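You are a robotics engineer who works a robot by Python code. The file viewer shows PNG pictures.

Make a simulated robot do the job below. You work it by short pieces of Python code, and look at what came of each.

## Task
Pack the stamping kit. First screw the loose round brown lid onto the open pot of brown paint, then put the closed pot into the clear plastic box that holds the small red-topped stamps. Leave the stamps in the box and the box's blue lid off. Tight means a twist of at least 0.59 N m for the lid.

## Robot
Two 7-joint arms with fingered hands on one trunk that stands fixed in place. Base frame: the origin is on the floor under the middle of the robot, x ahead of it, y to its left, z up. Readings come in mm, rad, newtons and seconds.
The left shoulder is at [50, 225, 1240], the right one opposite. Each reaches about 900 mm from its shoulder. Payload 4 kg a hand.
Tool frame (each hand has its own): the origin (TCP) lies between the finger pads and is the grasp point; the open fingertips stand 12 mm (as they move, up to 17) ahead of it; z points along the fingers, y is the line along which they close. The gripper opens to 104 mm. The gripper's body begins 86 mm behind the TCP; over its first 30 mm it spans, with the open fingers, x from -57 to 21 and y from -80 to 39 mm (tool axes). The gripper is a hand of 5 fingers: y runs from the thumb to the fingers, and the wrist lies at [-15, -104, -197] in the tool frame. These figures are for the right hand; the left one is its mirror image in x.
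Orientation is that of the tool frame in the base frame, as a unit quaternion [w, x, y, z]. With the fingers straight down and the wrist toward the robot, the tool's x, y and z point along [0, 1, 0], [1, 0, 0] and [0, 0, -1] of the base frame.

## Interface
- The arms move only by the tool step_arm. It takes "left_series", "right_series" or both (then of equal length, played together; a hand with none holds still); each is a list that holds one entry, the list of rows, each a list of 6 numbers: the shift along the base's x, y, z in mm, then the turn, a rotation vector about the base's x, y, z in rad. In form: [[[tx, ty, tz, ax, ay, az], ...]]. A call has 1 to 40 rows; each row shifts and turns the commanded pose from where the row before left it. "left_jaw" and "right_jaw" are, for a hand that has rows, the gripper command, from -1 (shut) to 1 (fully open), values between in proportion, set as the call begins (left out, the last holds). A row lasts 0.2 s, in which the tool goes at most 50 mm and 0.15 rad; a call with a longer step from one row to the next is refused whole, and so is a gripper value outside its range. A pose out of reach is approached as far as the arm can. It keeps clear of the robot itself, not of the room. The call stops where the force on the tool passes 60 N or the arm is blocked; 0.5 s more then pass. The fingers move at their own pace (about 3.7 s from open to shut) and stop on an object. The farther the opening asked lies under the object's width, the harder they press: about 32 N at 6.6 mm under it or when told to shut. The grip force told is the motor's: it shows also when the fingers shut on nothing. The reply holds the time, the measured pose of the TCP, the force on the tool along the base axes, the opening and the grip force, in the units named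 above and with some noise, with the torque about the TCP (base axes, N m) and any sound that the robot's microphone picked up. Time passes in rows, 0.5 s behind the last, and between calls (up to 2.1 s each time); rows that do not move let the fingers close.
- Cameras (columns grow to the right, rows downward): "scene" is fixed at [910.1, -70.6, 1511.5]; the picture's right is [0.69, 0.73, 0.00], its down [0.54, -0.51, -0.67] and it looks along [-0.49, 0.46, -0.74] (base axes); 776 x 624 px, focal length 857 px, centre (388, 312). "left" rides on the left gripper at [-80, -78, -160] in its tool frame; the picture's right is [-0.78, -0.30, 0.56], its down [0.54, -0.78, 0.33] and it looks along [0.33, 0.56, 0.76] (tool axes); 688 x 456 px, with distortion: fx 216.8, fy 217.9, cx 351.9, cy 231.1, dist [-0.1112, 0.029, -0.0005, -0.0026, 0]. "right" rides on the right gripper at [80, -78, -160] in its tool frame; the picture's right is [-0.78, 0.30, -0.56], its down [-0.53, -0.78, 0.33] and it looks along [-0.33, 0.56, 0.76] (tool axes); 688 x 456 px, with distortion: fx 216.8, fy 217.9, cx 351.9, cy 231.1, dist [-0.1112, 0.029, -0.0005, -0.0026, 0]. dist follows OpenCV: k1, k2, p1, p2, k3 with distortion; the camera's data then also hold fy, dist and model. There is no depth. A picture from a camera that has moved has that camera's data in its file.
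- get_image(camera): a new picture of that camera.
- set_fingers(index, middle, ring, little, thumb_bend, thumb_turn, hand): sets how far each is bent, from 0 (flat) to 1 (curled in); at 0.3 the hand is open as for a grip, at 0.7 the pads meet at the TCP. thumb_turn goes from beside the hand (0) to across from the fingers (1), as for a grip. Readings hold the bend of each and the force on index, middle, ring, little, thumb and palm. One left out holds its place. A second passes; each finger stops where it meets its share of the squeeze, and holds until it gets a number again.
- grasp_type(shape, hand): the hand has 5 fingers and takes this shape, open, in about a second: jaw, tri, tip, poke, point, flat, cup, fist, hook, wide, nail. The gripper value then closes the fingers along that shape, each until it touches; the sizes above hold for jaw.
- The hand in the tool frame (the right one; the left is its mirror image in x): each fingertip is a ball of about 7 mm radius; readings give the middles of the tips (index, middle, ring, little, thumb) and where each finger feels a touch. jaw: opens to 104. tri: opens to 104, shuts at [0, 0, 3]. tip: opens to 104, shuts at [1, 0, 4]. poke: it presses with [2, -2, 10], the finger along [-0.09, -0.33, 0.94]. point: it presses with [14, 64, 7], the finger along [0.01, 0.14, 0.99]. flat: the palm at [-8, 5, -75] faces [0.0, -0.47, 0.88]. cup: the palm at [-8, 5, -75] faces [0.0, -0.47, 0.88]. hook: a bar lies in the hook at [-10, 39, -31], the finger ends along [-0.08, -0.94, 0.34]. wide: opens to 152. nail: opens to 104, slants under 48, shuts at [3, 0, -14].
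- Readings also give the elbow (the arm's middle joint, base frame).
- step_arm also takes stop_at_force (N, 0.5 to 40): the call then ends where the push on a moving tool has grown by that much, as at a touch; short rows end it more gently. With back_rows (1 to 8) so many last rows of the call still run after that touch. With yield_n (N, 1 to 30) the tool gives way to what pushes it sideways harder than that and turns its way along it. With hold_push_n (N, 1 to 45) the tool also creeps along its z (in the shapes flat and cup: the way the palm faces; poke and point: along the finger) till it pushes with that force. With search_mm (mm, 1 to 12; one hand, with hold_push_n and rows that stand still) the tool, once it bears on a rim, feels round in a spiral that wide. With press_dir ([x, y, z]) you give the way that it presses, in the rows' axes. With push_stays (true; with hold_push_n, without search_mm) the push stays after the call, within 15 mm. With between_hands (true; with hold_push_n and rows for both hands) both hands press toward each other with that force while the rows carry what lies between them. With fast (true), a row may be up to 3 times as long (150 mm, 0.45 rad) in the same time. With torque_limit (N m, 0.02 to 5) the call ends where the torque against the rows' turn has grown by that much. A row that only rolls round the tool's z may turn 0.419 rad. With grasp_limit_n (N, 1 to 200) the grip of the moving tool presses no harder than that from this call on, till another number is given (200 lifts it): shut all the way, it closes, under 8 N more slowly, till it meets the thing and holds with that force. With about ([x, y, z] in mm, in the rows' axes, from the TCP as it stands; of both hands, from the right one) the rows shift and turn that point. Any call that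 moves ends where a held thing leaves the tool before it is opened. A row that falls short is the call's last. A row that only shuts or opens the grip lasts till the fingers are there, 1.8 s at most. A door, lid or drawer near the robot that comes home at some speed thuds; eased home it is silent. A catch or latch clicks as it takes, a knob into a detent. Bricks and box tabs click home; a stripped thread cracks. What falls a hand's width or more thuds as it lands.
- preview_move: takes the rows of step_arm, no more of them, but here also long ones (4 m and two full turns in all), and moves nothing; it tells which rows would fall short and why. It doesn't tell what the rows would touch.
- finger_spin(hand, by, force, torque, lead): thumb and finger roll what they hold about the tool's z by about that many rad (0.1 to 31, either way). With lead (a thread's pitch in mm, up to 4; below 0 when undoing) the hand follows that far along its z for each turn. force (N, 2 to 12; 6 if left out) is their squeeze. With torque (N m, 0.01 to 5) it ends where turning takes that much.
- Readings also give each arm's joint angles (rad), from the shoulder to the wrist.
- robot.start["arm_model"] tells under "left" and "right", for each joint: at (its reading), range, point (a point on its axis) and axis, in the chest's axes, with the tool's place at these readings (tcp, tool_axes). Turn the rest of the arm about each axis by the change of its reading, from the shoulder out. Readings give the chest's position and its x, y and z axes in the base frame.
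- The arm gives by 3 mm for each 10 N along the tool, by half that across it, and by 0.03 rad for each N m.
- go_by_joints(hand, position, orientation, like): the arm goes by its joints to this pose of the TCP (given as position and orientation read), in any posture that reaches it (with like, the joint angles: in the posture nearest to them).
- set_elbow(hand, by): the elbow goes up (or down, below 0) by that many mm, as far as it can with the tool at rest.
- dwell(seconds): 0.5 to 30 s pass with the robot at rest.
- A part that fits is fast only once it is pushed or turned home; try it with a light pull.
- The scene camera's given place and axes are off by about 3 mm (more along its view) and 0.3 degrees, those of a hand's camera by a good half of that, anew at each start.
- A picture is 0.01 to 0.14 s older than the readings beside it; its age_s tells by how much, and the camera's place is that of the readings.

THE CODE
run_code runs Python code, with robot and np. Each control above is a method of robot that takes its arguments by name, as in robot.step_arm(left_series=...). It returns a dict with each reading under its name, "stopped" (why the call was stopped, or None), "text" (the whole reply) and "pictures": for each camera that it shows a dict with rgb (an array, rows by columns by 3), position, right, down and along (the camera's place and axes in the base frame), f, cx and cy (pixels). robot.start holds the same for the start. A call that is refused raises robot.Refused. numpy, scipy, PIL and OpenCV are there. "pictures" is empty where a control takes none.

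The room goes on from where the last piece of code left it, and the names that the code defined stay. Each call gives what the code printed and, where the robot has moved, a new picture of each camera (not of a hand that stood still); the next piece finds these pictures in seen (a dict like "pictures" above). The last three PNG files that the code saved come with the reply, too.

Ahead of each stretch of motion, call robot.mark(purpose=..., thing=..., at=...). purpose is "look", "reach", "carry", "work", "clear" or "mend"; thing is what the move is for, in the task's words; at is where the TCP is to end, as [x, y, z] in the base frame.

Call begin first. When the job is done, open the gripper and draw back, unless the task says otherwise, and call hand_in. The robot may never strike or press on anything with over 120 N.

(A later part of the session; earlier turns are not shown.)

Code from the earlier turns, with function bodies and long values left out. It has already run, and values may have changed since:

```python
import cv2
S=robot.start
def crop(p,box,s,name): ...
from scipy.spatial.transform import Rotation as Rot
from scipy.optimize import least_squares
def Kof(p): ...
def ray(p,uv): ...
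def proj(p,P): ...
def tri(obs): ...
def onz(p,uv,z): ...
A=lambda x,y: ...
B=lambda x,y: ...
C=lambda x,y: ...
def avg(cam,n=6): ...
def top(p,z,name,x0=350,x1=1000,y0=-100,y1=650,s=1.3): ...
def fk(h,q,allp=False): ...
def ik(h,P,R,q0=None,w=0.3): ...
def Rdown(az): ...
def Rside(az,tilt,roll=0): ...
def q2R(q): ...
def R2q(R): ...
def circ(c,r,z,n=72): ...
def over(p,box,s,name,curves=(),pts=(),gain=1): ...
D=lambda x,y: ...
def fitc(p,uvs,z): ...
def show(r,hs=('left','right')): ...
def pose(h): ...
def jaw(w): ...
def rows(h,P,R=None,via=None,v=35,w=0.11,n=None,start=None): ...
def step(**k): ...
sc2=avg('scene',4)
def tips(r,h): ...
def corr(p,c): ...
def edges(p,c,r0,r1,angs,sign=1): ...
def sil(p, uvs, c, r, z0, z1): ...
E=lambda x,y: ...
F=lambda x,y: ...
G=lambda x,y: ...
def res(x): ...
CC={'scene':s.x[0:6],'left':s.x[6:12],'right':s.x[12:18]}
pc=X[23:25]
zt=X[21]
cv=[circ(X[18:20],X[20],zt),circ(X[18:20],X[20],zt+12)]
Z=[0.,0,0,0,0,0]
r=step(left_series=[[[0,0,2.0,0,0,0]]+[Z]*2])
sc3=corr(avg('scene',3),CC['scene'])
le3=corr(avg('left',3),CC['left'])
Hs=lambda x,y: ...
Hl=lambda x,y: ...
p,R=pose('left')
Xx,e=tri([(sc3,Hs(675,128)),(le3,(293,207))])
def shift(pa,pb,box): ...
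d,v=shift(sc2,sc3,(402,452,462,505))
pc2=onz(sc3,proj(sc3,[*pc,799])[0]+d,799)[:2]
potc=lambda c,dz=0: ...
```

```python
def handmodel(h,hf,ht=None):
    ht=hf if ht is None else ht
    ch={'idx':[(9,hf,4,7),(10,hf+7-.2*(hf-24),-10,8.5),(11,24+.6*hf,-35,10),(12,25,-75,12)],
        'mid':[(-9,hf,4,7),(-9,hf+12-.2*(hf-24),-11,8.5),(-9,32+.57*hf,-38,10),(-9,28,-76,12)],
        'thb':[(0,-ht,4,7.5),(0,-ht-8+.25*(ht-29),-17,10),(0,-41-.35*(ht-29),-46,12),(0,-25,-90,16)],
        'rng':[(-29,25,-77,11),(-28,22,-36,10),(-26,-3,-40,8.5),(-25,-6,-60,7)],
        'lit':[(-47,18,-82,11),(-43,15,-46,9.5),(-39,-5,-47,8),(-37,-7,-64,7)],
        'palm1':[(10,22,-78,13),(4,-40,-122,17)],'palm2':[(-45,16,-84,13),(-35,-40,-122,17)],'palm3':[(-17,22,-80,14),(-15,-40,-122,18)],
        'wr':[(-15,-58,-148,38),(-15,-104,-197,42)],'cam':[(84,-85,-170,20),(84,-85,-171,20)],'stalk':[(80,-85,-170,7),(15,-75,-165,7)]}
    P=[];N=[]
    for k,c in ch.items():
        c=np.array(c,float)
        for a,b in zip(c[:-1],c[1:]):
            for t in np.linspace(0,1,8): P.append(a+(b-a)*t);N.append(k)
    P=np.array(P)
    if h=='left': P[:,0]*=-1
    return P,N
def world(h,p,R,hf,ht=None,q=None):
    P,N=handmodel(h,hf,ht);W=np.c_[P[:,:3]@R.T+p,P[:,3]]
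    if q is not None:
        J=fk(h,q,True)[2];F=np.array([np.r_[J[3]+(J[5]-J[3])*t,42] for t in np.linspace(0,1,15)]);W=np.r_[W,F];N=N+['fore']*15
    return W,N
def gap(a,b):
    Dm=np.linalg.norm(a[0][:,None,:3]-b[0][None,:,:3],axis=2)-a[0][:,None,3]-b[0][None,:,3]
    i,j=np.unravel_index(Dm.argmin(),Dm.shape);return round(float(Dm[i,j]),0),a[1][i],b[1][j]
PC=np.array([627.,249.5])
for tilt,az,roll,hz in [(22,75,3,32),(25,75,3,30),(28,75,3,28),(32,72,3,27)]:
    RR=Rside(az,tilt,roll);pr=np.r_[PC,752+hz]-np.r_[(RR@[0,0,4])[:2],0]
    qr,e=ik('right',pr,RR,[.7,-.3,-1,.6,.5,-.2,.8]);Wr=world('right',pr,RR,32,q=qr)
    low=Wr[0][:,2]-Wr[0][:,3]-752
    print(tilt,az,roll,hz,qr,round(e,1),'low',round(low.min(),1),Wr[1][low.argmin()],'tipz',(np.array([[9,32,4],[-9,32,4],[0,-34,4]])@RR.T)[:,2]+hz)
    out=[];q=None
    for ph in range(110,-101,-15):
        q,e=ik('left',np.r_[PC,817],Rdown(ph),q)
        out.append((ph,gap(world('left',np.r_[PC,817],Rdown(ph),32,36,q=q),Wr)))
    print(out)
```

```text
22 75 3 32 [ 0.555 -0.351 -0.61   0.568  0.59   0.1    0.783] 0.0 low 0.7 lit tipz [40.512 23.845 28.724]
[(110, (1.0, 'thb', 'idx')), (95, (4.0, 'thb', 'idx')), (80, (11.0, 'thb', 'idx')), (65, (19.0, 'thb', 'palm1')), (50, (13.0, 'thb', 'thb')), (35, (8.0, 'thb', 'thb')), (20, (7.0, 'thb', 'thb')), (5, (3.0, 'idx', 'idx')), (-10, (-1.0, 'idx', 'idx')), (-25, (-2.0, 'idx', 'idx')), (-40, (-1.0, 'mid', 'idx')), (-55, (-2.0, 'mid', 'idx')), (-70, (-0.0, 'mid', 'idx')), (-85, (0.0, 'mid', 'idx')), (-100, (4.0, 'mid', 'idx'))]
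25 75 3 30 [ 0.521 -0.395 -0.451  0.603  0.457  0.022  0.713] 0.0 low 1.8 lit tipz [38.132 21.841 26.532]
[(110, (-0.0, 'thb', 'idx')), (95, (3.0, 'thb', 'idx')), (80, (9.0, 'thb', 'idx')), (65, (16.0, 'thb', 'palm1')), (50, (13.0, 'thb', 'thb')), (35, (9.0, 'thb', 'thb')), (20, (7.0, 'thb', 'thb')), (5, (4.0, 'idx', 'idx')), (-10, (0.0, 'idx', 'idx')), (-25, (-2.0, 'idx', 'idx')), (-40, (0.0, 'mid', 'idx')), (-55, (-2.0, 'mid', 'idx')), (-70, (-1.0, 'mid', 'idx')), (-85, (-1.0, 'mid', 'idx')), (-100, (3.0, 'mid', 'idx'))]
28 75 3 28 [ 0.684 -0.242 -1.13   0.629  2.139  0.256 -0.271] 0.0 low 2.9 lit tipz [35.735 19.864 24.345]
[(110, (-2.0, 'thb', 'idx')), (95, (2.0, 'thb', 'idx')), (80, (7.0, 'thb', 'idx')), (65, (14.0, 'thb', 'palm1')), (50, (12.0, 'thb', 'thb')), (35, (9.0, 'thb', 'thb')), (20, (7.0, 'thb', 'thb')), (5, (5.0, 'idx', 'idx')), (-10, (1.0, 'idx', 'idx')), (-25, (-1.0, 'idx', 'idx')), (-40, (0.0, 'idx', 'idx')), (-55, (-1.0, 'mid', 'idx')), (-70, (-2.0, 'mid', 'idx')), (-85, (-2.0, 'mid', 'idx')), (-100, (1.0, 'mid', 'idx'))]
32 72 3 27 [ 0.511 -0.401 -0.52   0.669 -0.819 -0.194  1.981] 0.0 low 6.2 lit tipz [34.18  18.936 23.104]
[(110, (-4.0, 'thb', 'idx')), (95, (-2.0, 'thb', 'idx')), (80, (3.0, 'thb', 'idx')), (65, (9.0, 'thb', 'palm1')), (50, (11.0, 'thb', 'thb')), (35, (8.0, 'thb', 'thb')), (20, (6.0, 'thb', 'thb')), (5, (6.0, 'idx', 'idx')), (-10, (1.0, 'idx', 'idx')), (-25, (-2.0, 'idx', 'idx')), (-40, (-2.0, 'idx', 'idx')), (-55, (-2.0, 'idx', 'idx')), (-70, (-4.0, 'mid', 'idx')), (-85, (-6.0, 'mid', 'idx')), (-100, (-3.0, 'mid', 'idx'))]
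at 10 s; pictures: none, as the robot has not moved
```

```python
CMD={'left':(np.array([554.2,324.4,763.0]),Rdown(45.3)),'right':(np.array([523.6,0.3,1044.8]),q2R(S['right_orientation']))}
def adv(h,rw):
    p,R=CMD[h]
    for x in rw: p=p+np.array(x[:3]);R=Rot.from_rotvec(x[3:]).as_matrix()@R
    CMD[h]=(p,R)
def go(h,P,R=None,via=None,v=35,w=.11,n=None,tail=0,**k):
    rw=rows(h,P,R,via,v,w,n,start=CMD[h])+[Z]*tail
    r=step(**{h+'_series':[rw]},**k)
    if r['stopped']: CMD[h]=pose(h)
    else: adv(h,rw)
    return r
def lidfit(obs,c0,z0):
    def f(x): return np.concatenate([sil(p,e,x[:2],22.85,x[2],x[2]+12) for p,e in obs])
    s=least_squares(f,np.r_[c0,z0],loss='soft_l1',f_scale=.3);return s.x,np.abs(s.fun).max()
robot.mark(purpose='carry',thing='round brown lid',at=[627,251,825])
r=go('left',[627,251,852],Rdown(58),via=[[554,324,830],[560,318,872]],v=22);show(r,('left',))
RR=Rside(73,28,0);PR=np.r_[PC,752+29]-np.r_[(RR@[0,-1.5,4])[:2],0]
pre=PR-55*RR[:,2]
rw=rows('right',pre,RR,via=[pre-110*RR[:,2]+[0,0,20]],start=CMD['right'])
rw2=rows('right',PR,RR,start=(pre,RR))
print(PR,pre,len(rw),robot.preview_move(right_series=[rw+rw2]))
```

```text
t 12.9 stopped None
left_position: [628.1, 250.4, 853.0]
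left_orientation: [-0.002, 0.277, 0.961, 0.0]
left_contact_force: [0.5, -0.6, -0.3]
left_wrist_torque: [0.02, 0.0, 0.0]
left_width: 33.4
left_gripper_force: 20.2
left_shape: tri
left_bend: [0.57, 0.58, 1.0, 1.0, 0.55, 1.0]
left_finger forces: [9.8, 10.3, 0.1, 0.1, 20.9, 0.1]
left_fingertips: [[-9.2, 24.0, 4.4], [9.1, 23.0, 3.7], [25.9, -3.2, -65.9], [37.7, -4.7, -69.7], [-0.9, -28.9, 3.9]]
left_touch: [[-9.4, 19.8, 3.7], [8.8, 19.4, 4.0], -, -, [-1.4, -23.7, 2.7]]
left_joint angles: [0.641, 0.257, -0.52, 1.395, -0.136, -1.737, 1.321]
left_elbow: [269.4, 301.9, 976.8]
left joints allow a turn about the tool's z of: [3.142, -1.396]
[627.402 245.684 781.   ] [613.204 199.244 806.821] 17 {'stopped': None, 'text': 'every row is in reach\nright fingertips at the last pose, as now bent (base frame): [[684.0, 233.0, 785.0], [683.0, 226.0, 769.0], [680.0, 215.0, 756.0], [671.0, 193.0, 752.0], [571.0, 264.0, 780.0]]', 'every row is in reach': '', 'right fingertips at the last pose, as now bent (base frame)': [[684.0, 233.0, 785.0], [683.0, 226.0, 769.0], [680.0, 215.0, 756.0], [671.0, 193.0, 752.0], [571.0, 264.0, 780.0]], 'pictures': {}}
at 13 s; pictures: scene, left
```

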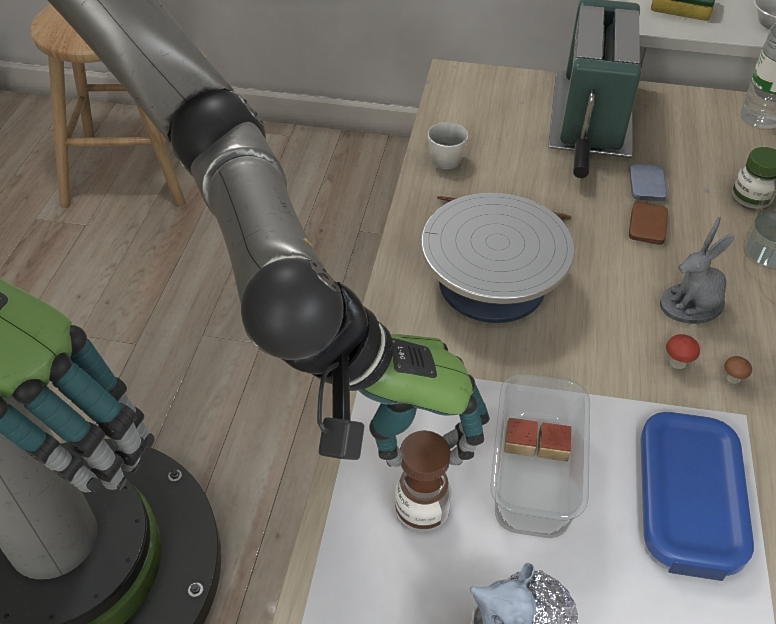

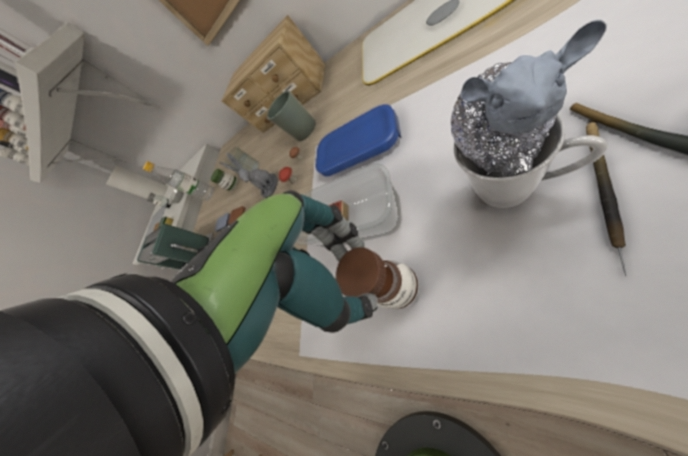

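```python
Wl=world('left',*pose('left'),24,29,q=r['left_joint angles'])
p,R=CMD['right'];q=np.array(r['right_joint angles']);gs=[]
for x in rw:
    p=p+np.array(x[:3]);R=Rot.from_rotvec(x[3:]).as_matrix()@R;q,e=ik('right',p,R,q)
    W=world('right',p,R,50,q=q);gs.append(gap(Wl,W));print(p,gs[-1],round((W[0][:,2]-W[0][:,3]).min()),q)
assert min(g[0] for g in gs)>15
robot.mark(purpose='reach',thing='pot of brown paint',at=[float(v) for v in PR])
robot.grasp_type(shape='tri',hand='right')
r=step(right_series=[rw],right_jaw=jaw(80));adv('right',rw);show(r,('right',))
```

```text
[ 526.3      5.    1037.466] (82.0, 'fore', 'idx') 1026 [ 1.112  0.41  -1.055  1.92   0.777 -1.532  0.798]
[ 530.603   12.582 1025.788] (77.0, 'fore', 'idx') 1013 [ 1.08   0.403 -1.056  1.904  0.746 -1.491  0.826]
[ 536.201   22.625 1010.618] (71.0, 'fore', 'idx') 997 [ 1.039  0.392 -1.058  1.881  0.704 -1.436  0.863]
[542.777  34.703 992.833] (66.0, 'fore', 'idx') 979 [ 0.99   0.377 -1.058  1.85   0.654 -1.369  0.908]
[550.02   48.392 973.294] (59.0, 'cam', 'idx') 958 [ 0.935  0.357 -1.055  1.811  0.597 -1.292  0.96 ]
[557.635  63.275 952.813] (51.0, 'cam', 'idx') 937 [ 0.876  0.331 -1.049  1.764  0.536 -1.206  1.018]
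[565.351  78.945 932.134] (50.0, 'cam', 'idx') 916 [ 0.816  0.3   -1.039  1.709  0.47  -1.115  1.081]
[572.931  95.008 911.906] (55.0, 'cam', 'idx') 896 [ 0.756  0.262 -1.023  1.646  0.401 -1.02   1.147]
[580.171 111.084 892.676] (56.0, 'fore', 'cam') 877 [ 0.697  0.217 -1.002  1.577  0.329 -0.922  1.215]
[586.908 126.808 874.88 ] (46.0, 'fore', 'cam') 859 [ 0.641  0.167 -0.974  1.502  0.255 -0.825  1.282]
[593.017 141.832 858.842] (39.0, 'fore', 'cam') 844 [ 0.589  0.111 -0.939  1.424  0.179 -0.729  1.348]
[598.405 155.821 844.786] (36.0, 'fore', 'cam') 831 [ 0.542  0.051 -0.896  1.344  0.103 -0.637  1.41 ]
[603.017 168.453 832.84 ] (36.0, 'fore', 'cam') 818 [ 0.502 -0.01  -0.848  1.265  0.027 -0.55   1.466]
[606.819 179.416 823.064] (38.0, 'fore', 'cam') 805 [ 0.468 -0.07  -0.794  1.19  -0.045 -0.471  1.512]
[609.793 188.405 815.467] (41.0, 'fore', 'cam') 794 [ 0.443 -0.125 -0.74   1.124 -0.11  -0.402  1.548]
[611.928 195.116 810.046] (44.0, 'fore', 'cam') 786 [ 0.425 -0.169 -0.691  1.071 -0.163 -0.347  1.572]
[613.204 199.244 806.821] (46.0, 'fore', 'cam') 781 [ 0.415 -0.199 -0.656  1.036 -0.197 -0.312  1.585]
t 17.7 stopped None
right_position: [613.6, 198.0, 806.0]
right_orientation: [-0.306, 0.689, 0.51, 0.415]
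right_contact_force: [-0.3, -0.4, -0.1]
right_wrist_torque: [0.0, -0.02, 0.0]
right_width: 79.5
right_gripper_force: 0.1
right_shape: tri
right_bend: [0.39, 0.39, 0.95, 0.96, 0.39, 0.99]
right_finger forces: [0.0, 0.0, 0.0, 0.0, 0.1, 0.0]
right_fingertips: [[9.1, 47.2, 3.8], [-9.6, 46.6, 4.3], [-24.3, -6.3, -54.3], [-36.4, -8.8, -61.3], [0.1, -48.0, 2.6]]
right_joint angles: [0.456, -0.152, -0.763, 1.035, -0.281, -0.326, 1.791]
right_elbow: [212.4, -158.9, 936.7]
right joints allow a turn about the tool's z of: [0.0, -0.349]
at 18 s; pictures: scene, right
```

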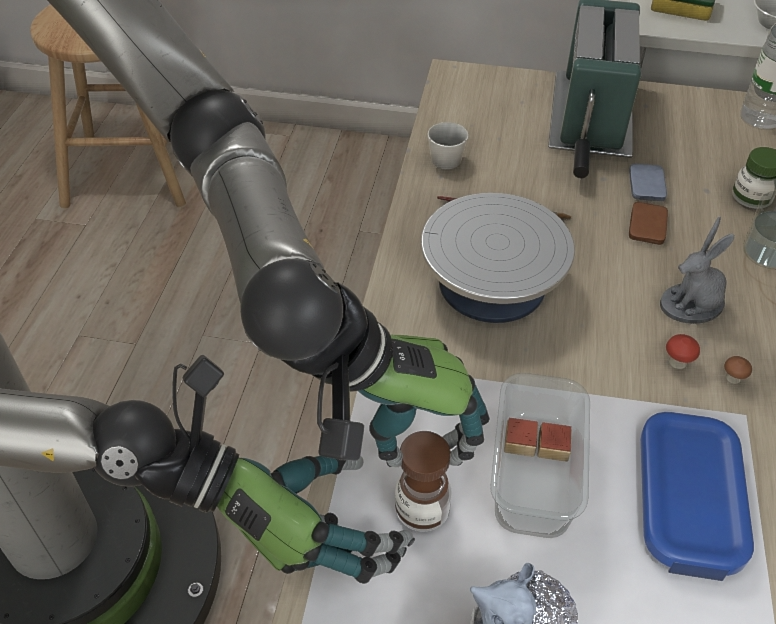

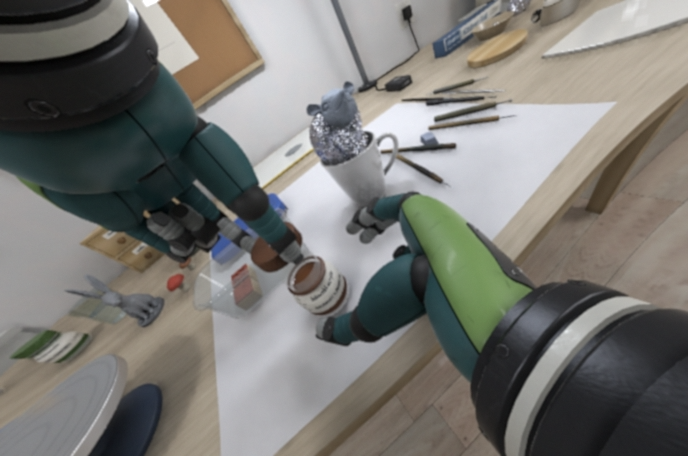

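```python
def snap(n=2): return [corr(avg(k,n),CC[k]) for k in ('scene','left','right')]
sc4,le4,ri4=snap(3);r4=r
def skel(h,hf,ht=None):
    W,N=world(h,*pose(h),hf,ht);N=np.array(N);return [W[N==k][:,:3] for k in ('idx','mid','thb','rng','lit')]
over(ri4,(120,130,400,360),4,'a.png',potc(PC)+skel('left',24,29),pts=np.r_[tips(r,'left'),tips(r,'right')],gain=1.5)
over(le4,(300,200,688,456),3,'b.png',potc(PC)+skel('right',47),pts=tips(r,'right'),gain=1.4)
over(sc4,(220,380,500,600),4,'c.png',potc(PC)+skel('right',47)+skel('left',24,29),pts=tips(r,'right'),gain=1.3)
```

```text
at 18 s; pictures: a.png, b.png, c.png
```

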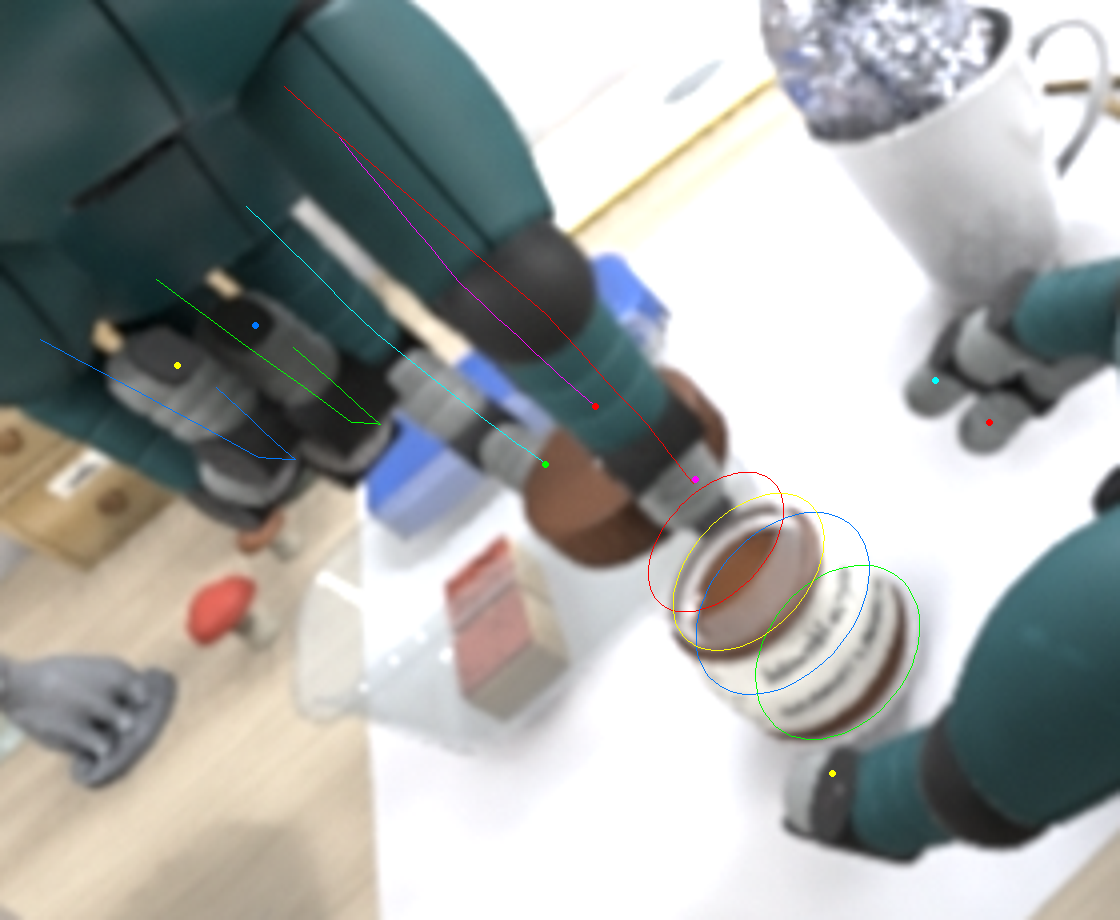

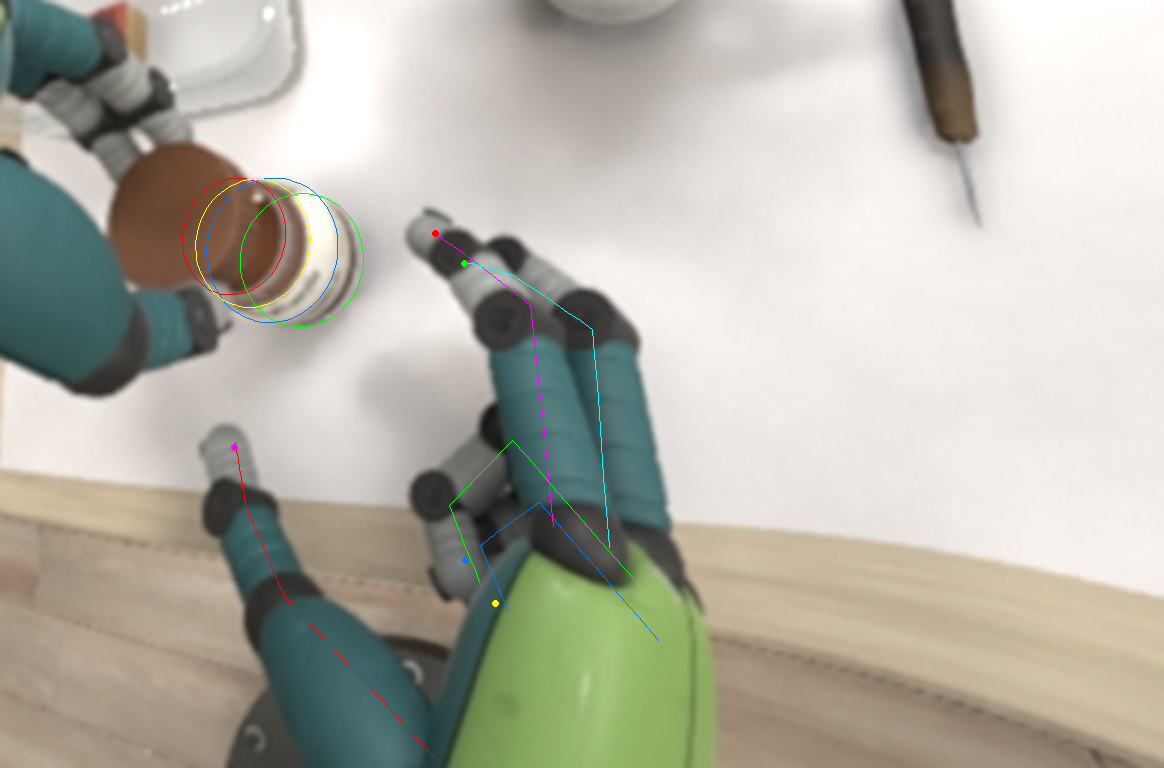

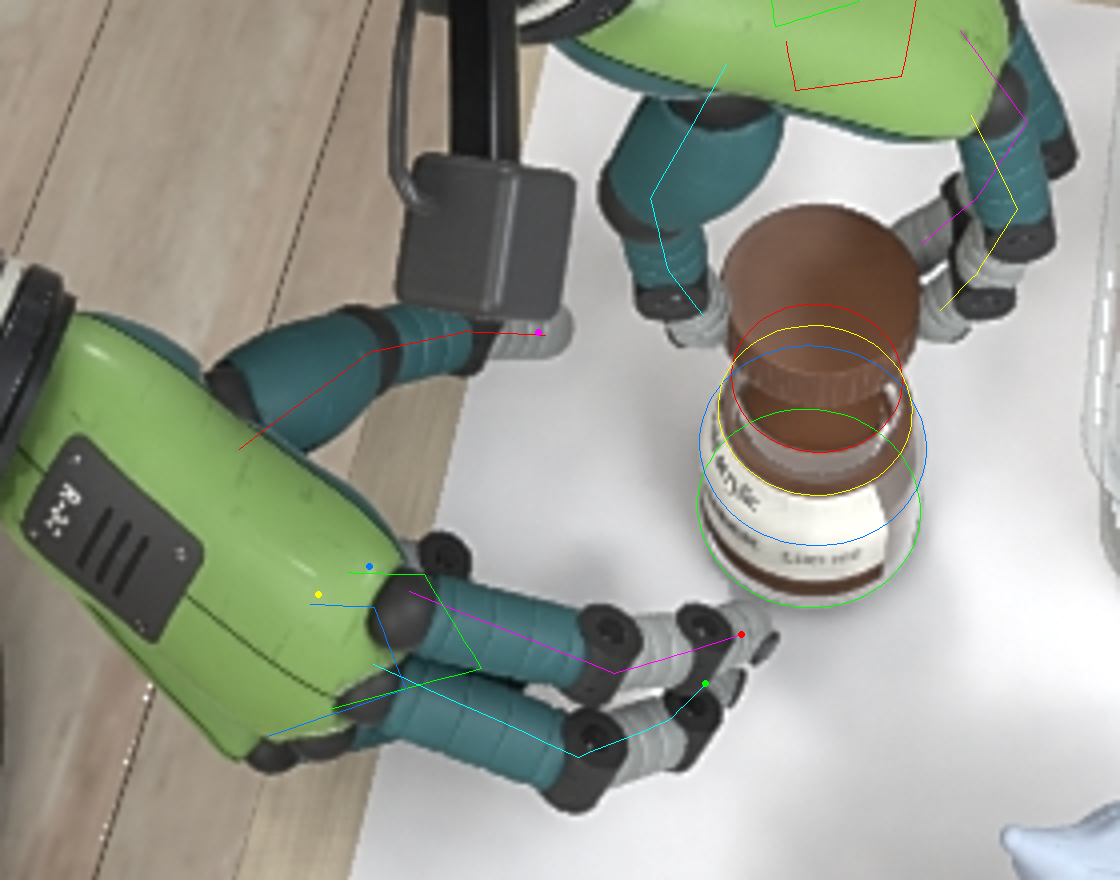

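```python
over(ri4,(110,180,240,280),9,'a.png',pts=tips(r,'left'),gain=2.6)
over(le4,(420,320,520,420),9,'b.png',pts=tips(r,'right'),gain=2.4)
p,R=pose('left')
def ontool(cam,uv,y,h='left'):
    p,R=pose(h);o,v=ray(cam,uv);o=R.T@(o-p);v=R.T@v;return o+v*(y-o[1])/v[1]
print(R.T@(ri4['position']-p))
for uv in [(215,520),(250,528),(190,490),(285,500),(350,488),(30,420)]:
    for y in (0,15,25):
        T=ontool(ri4,(120+(uv[0]+8)/4-.5,130+(uv[1]-8)/4-.5),y);print(uv,T,round(-T[0]*.883-T[2]*.469,1))
```

```text
[  33.324 -172.51   -97.897]
(215, 520) [ 52.401   0.    -48.241] -23.6
(215, 520) [ 54.06   15.    -43.923] -27.1
(215, 520) [ 55.165  25.    -41.044] -29.5
(250, 528) [ 50.547   0.    -43.164] -24.4
(250, 528) [ 52.045  15.    -38.405] -27.9
(250, 528) [ 53.043  25.    -35.232] -30.3
(190, 490) [ 50.557   0.    -54.35 ] -19.2
(190, 490) [ 52.055  15.    -50.564] -22.3
(190, 490) [ 53.054  25.    -48.04 ] -24.3
(285, 500) [ 43.703   0.    -42.061] -18.9
(285, 500) [ 44.606  15.    -37.206] -21.9
(285, 500) [ 45.208  25.    -33.969] -24.0
(350, 488) [ 35.86    0.    -35.031] -15.2
(350, 488) [ 36.08   15.    -29.565] -18.0
(350, 488) [ 36.227  25.    -25.921] -19.8
(30, 420) [ 54.085   0.    -76.842] -11.7
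(30, 420) [ 55.89   15.    -75.011] -14.2
(30, 420) [ 57.093  25.    -73.791] -15.8
at 18 s; pictures: a.png, b.png
```

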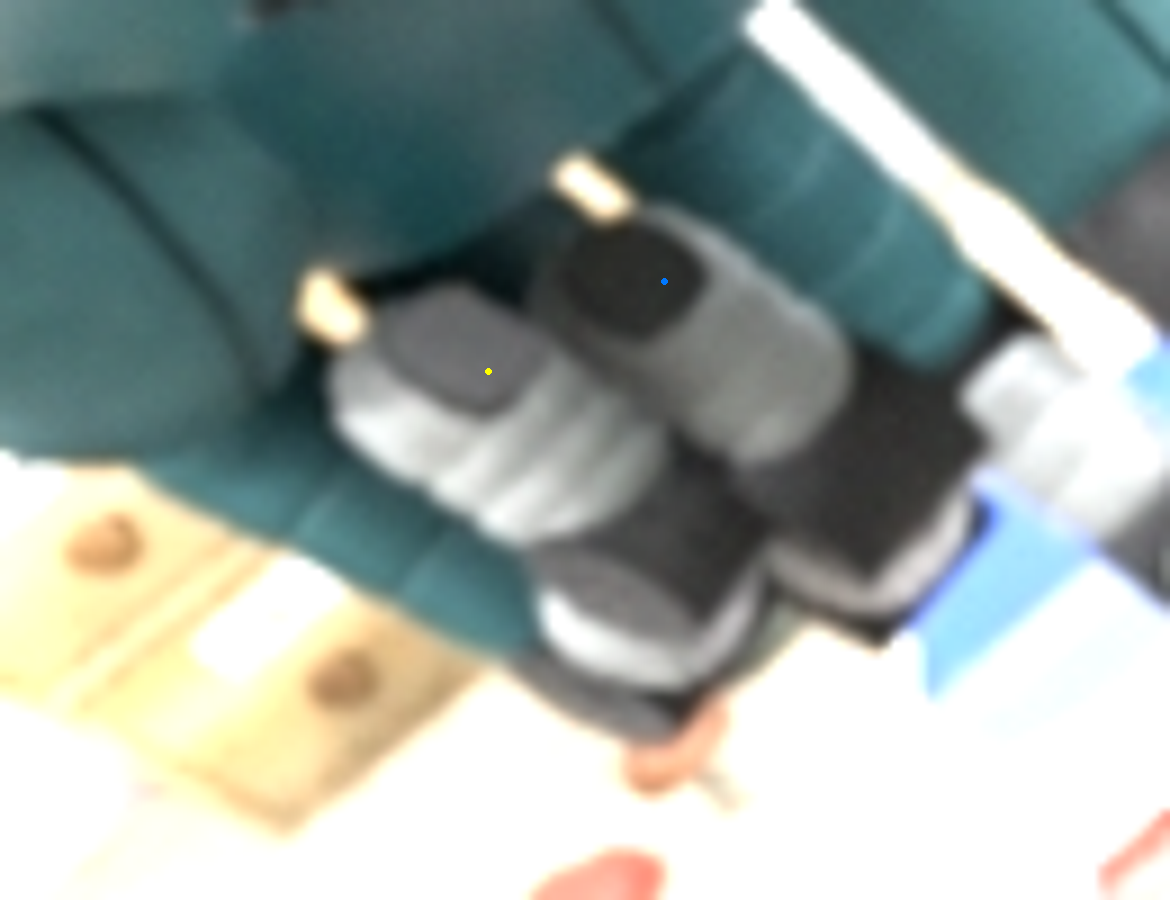

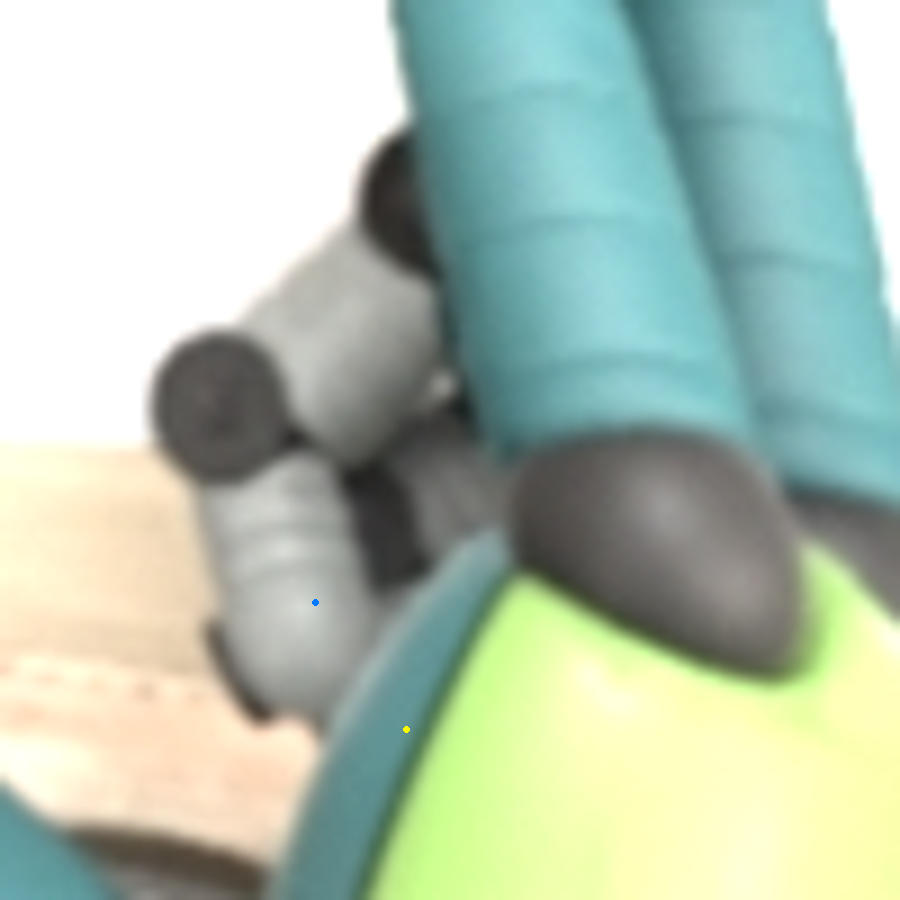

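```python
RR=Rside(73,29,0);PR=np.r_[PC,784]-np.r_[(RR@[0,-1.5,4])[:2],0]
r=go('right',PR,RR,n=14,stop_at_force=3);show(r,('right',))
sc4,le4,ri4=snap(2)
over(ri4,(240,180,440,370),5,'a.png',potc(PC),pts=tips(r,'right'),gain=1.2)
over(le4,(300,200,560,420),4,'b.png',potc(PC),pts=tips(r,'right'),gain=1.3)
over(sc4,(300,400,500,590),5,'c.png',potc(PC),pts=tips(r,'right'),gain=1.3)
p,R=pose('right');print(R.T@(np.r_[PC,782]-p))
```

```text
t 22.0 stopped None
right_position: [626.7, 246.2, 784.9]
right_orientation: [-0.302, 0.692, 0.514, 0.407]
right_contact_force: [0.8, 0.0, -0.6]
right_wrist_torque: [-0.02, -0.01, -0.01]
right_width: 79.5
right_gripper_force: 0.1
right_shape: tri
right_bend: [0.39, 0.39, 0.95, 0.96, 0.39, 0.99]
right_finger forces: [0.0, 0.0, 0.0, 0.0, 0.1, 0.0]
right_fingertips: [[9.1, 47.2, 3.8], [-9.6, 46.6, 4.3], [-24.3, -6.3, -54.3], [-36.4, -8.8, -61.3], [0.1, -48.0, 2.6]]
right_joint angles: [0.744, -0.209, -1.285, 0.684, -0.667, -0.347, 2.752]
right_elbow: [283.7, -135.4, 996.4]
right joints allow a turn about the tool's z of: [0.873, 0.0]
[-0.956 -0.668  4.246]
at 22 s; pictures: scene, right, a.png, b.png, c.png
```

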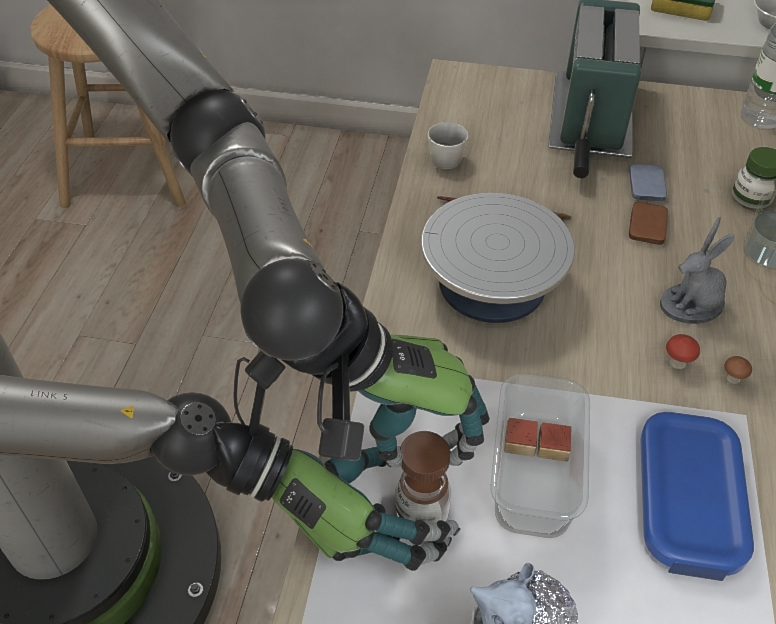

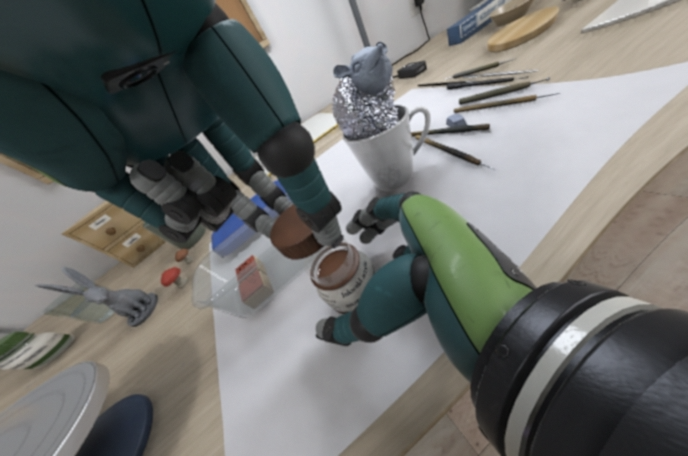

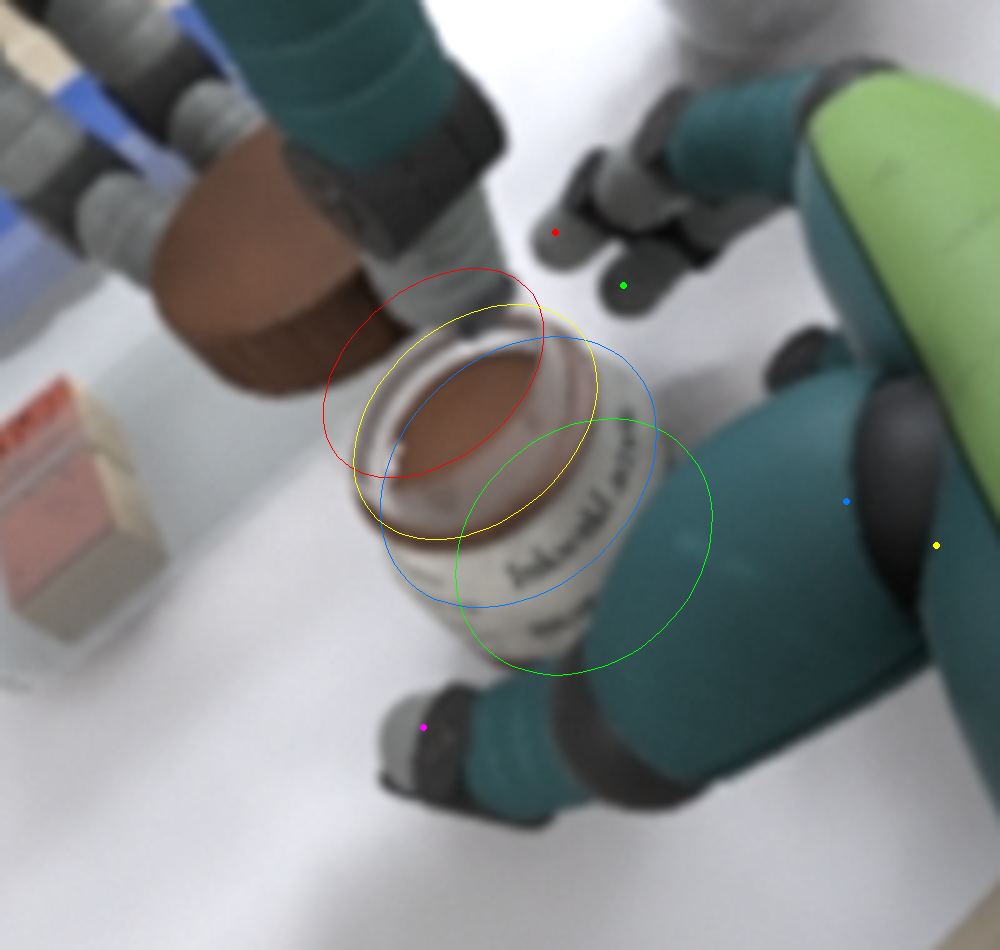

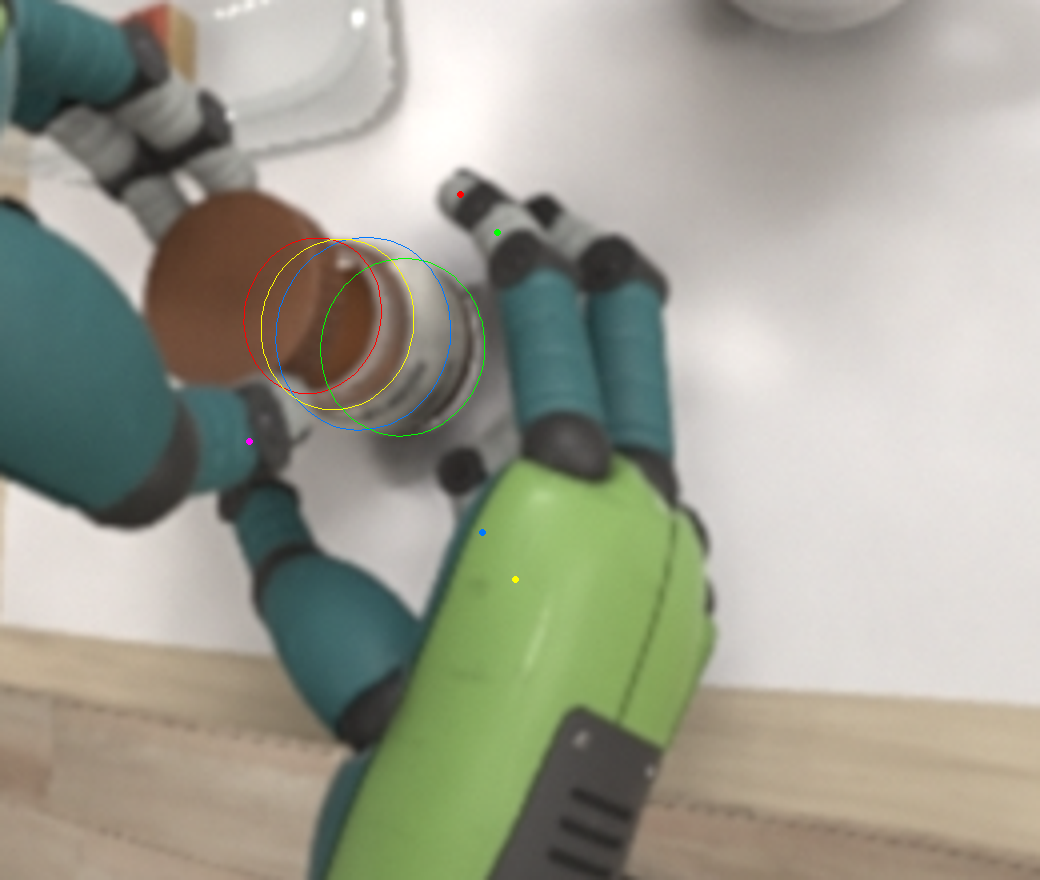

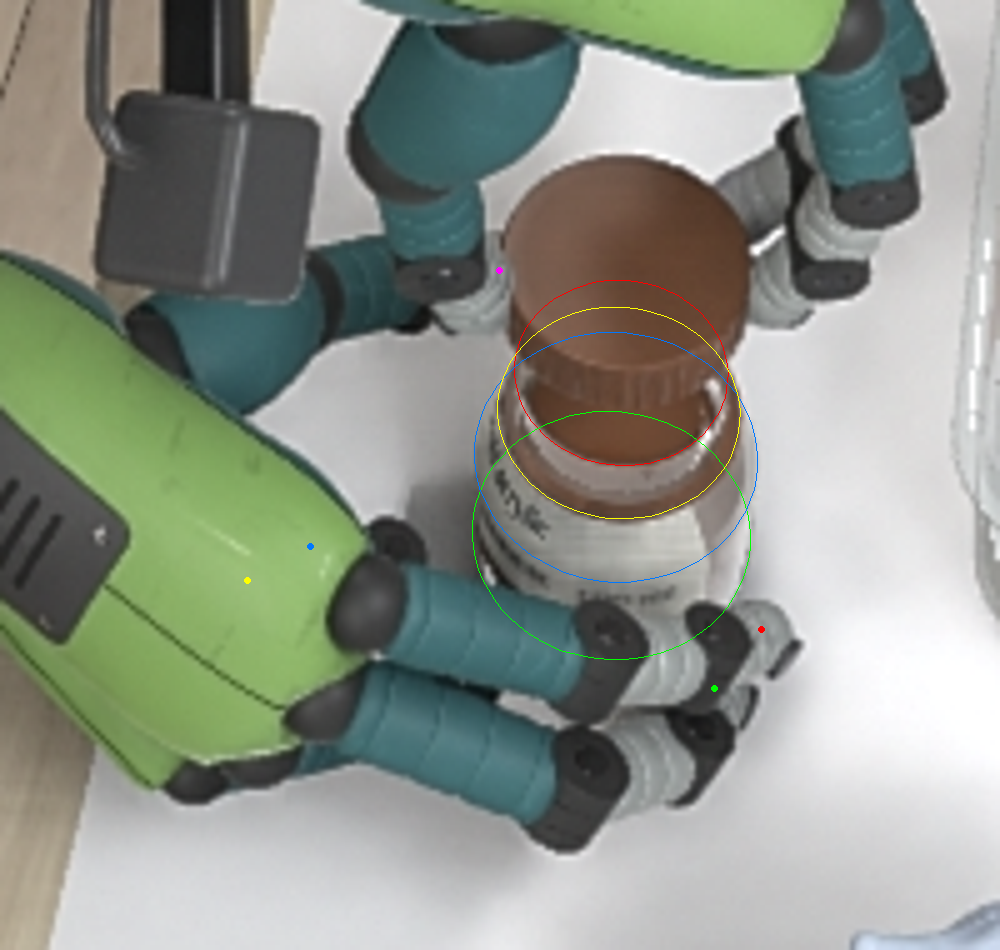

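```python
robot.mark(purpose='work',thing='pot of brown paint',at=[float(v) for v in PR])
r=go('right',PR+[0.5,0.8,-1],n=1,tail=11,right_jaw=-1);show(r,('right',))
sc4,le4,ri4=snap(3);r4=r
over(ri4,(240,180,440,370),5,'a.png',potc(PC),pts=tips(r,'right'),gain=1.2)
over(le4,(320,220,470,360),7,'b.png',potc(PC),pts=tips(r,'right'),gain=1.3)
over(sc4,(360,420,490,570),7,'c.png',potc(PC),pts=tips(r,'right'),gain=1.3)
print(r['right_touch'])
```

```text
t 24.7 stopped None
right_position: [628.0, 245.8, 783.8]
right_orientation: [-0.302, 0.692, 0.513, 0.408]
right_contact_force: [-0.3, 0.8, 0.4]
right_mean force: [0.04, -0.09, 0.02]
right_wrist_torque: [-0.02, 0.02, 0.0]
right_width: 37.7
right_gripper_force: 32.4
right_shape: tri
right_bend: [0.55, 0.53, 1.0, 1.0, 0.55, 1.0]
right_finger forces: [14.1, 15.2, 0.1, 0.0, 30.6, 0.0]
right_fingertips: [[9.6, 27.2, 4.1], [-8.3, 29.4, 4.1], [-25.8, -6.3, -63.9], [-36.8, -6.2, -68.6], [-0.2, -31.9, 3.0]]
right_touch: [[7.7, 23.5, 4.0], [-8.6, 25.2, 4.5], -, -, [-0.5, -27.2, 3.3]]
right_joint angles: [0.744, -0.216, -1.279, 0.67, -0.682, -0.34, 2.765]
right_elbow: [282.6, -131.9, 997.2]
right joints allow a turn about the tool's z of: [0.698, 0.0]
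[[7.7, 23.5, 4.0], [-8.6, 25.2, 4.5], None, None, [-0.5, -27.2, 3.3]]
at 25 s; pictures: scene, right, a.png, b.png, c.png
```

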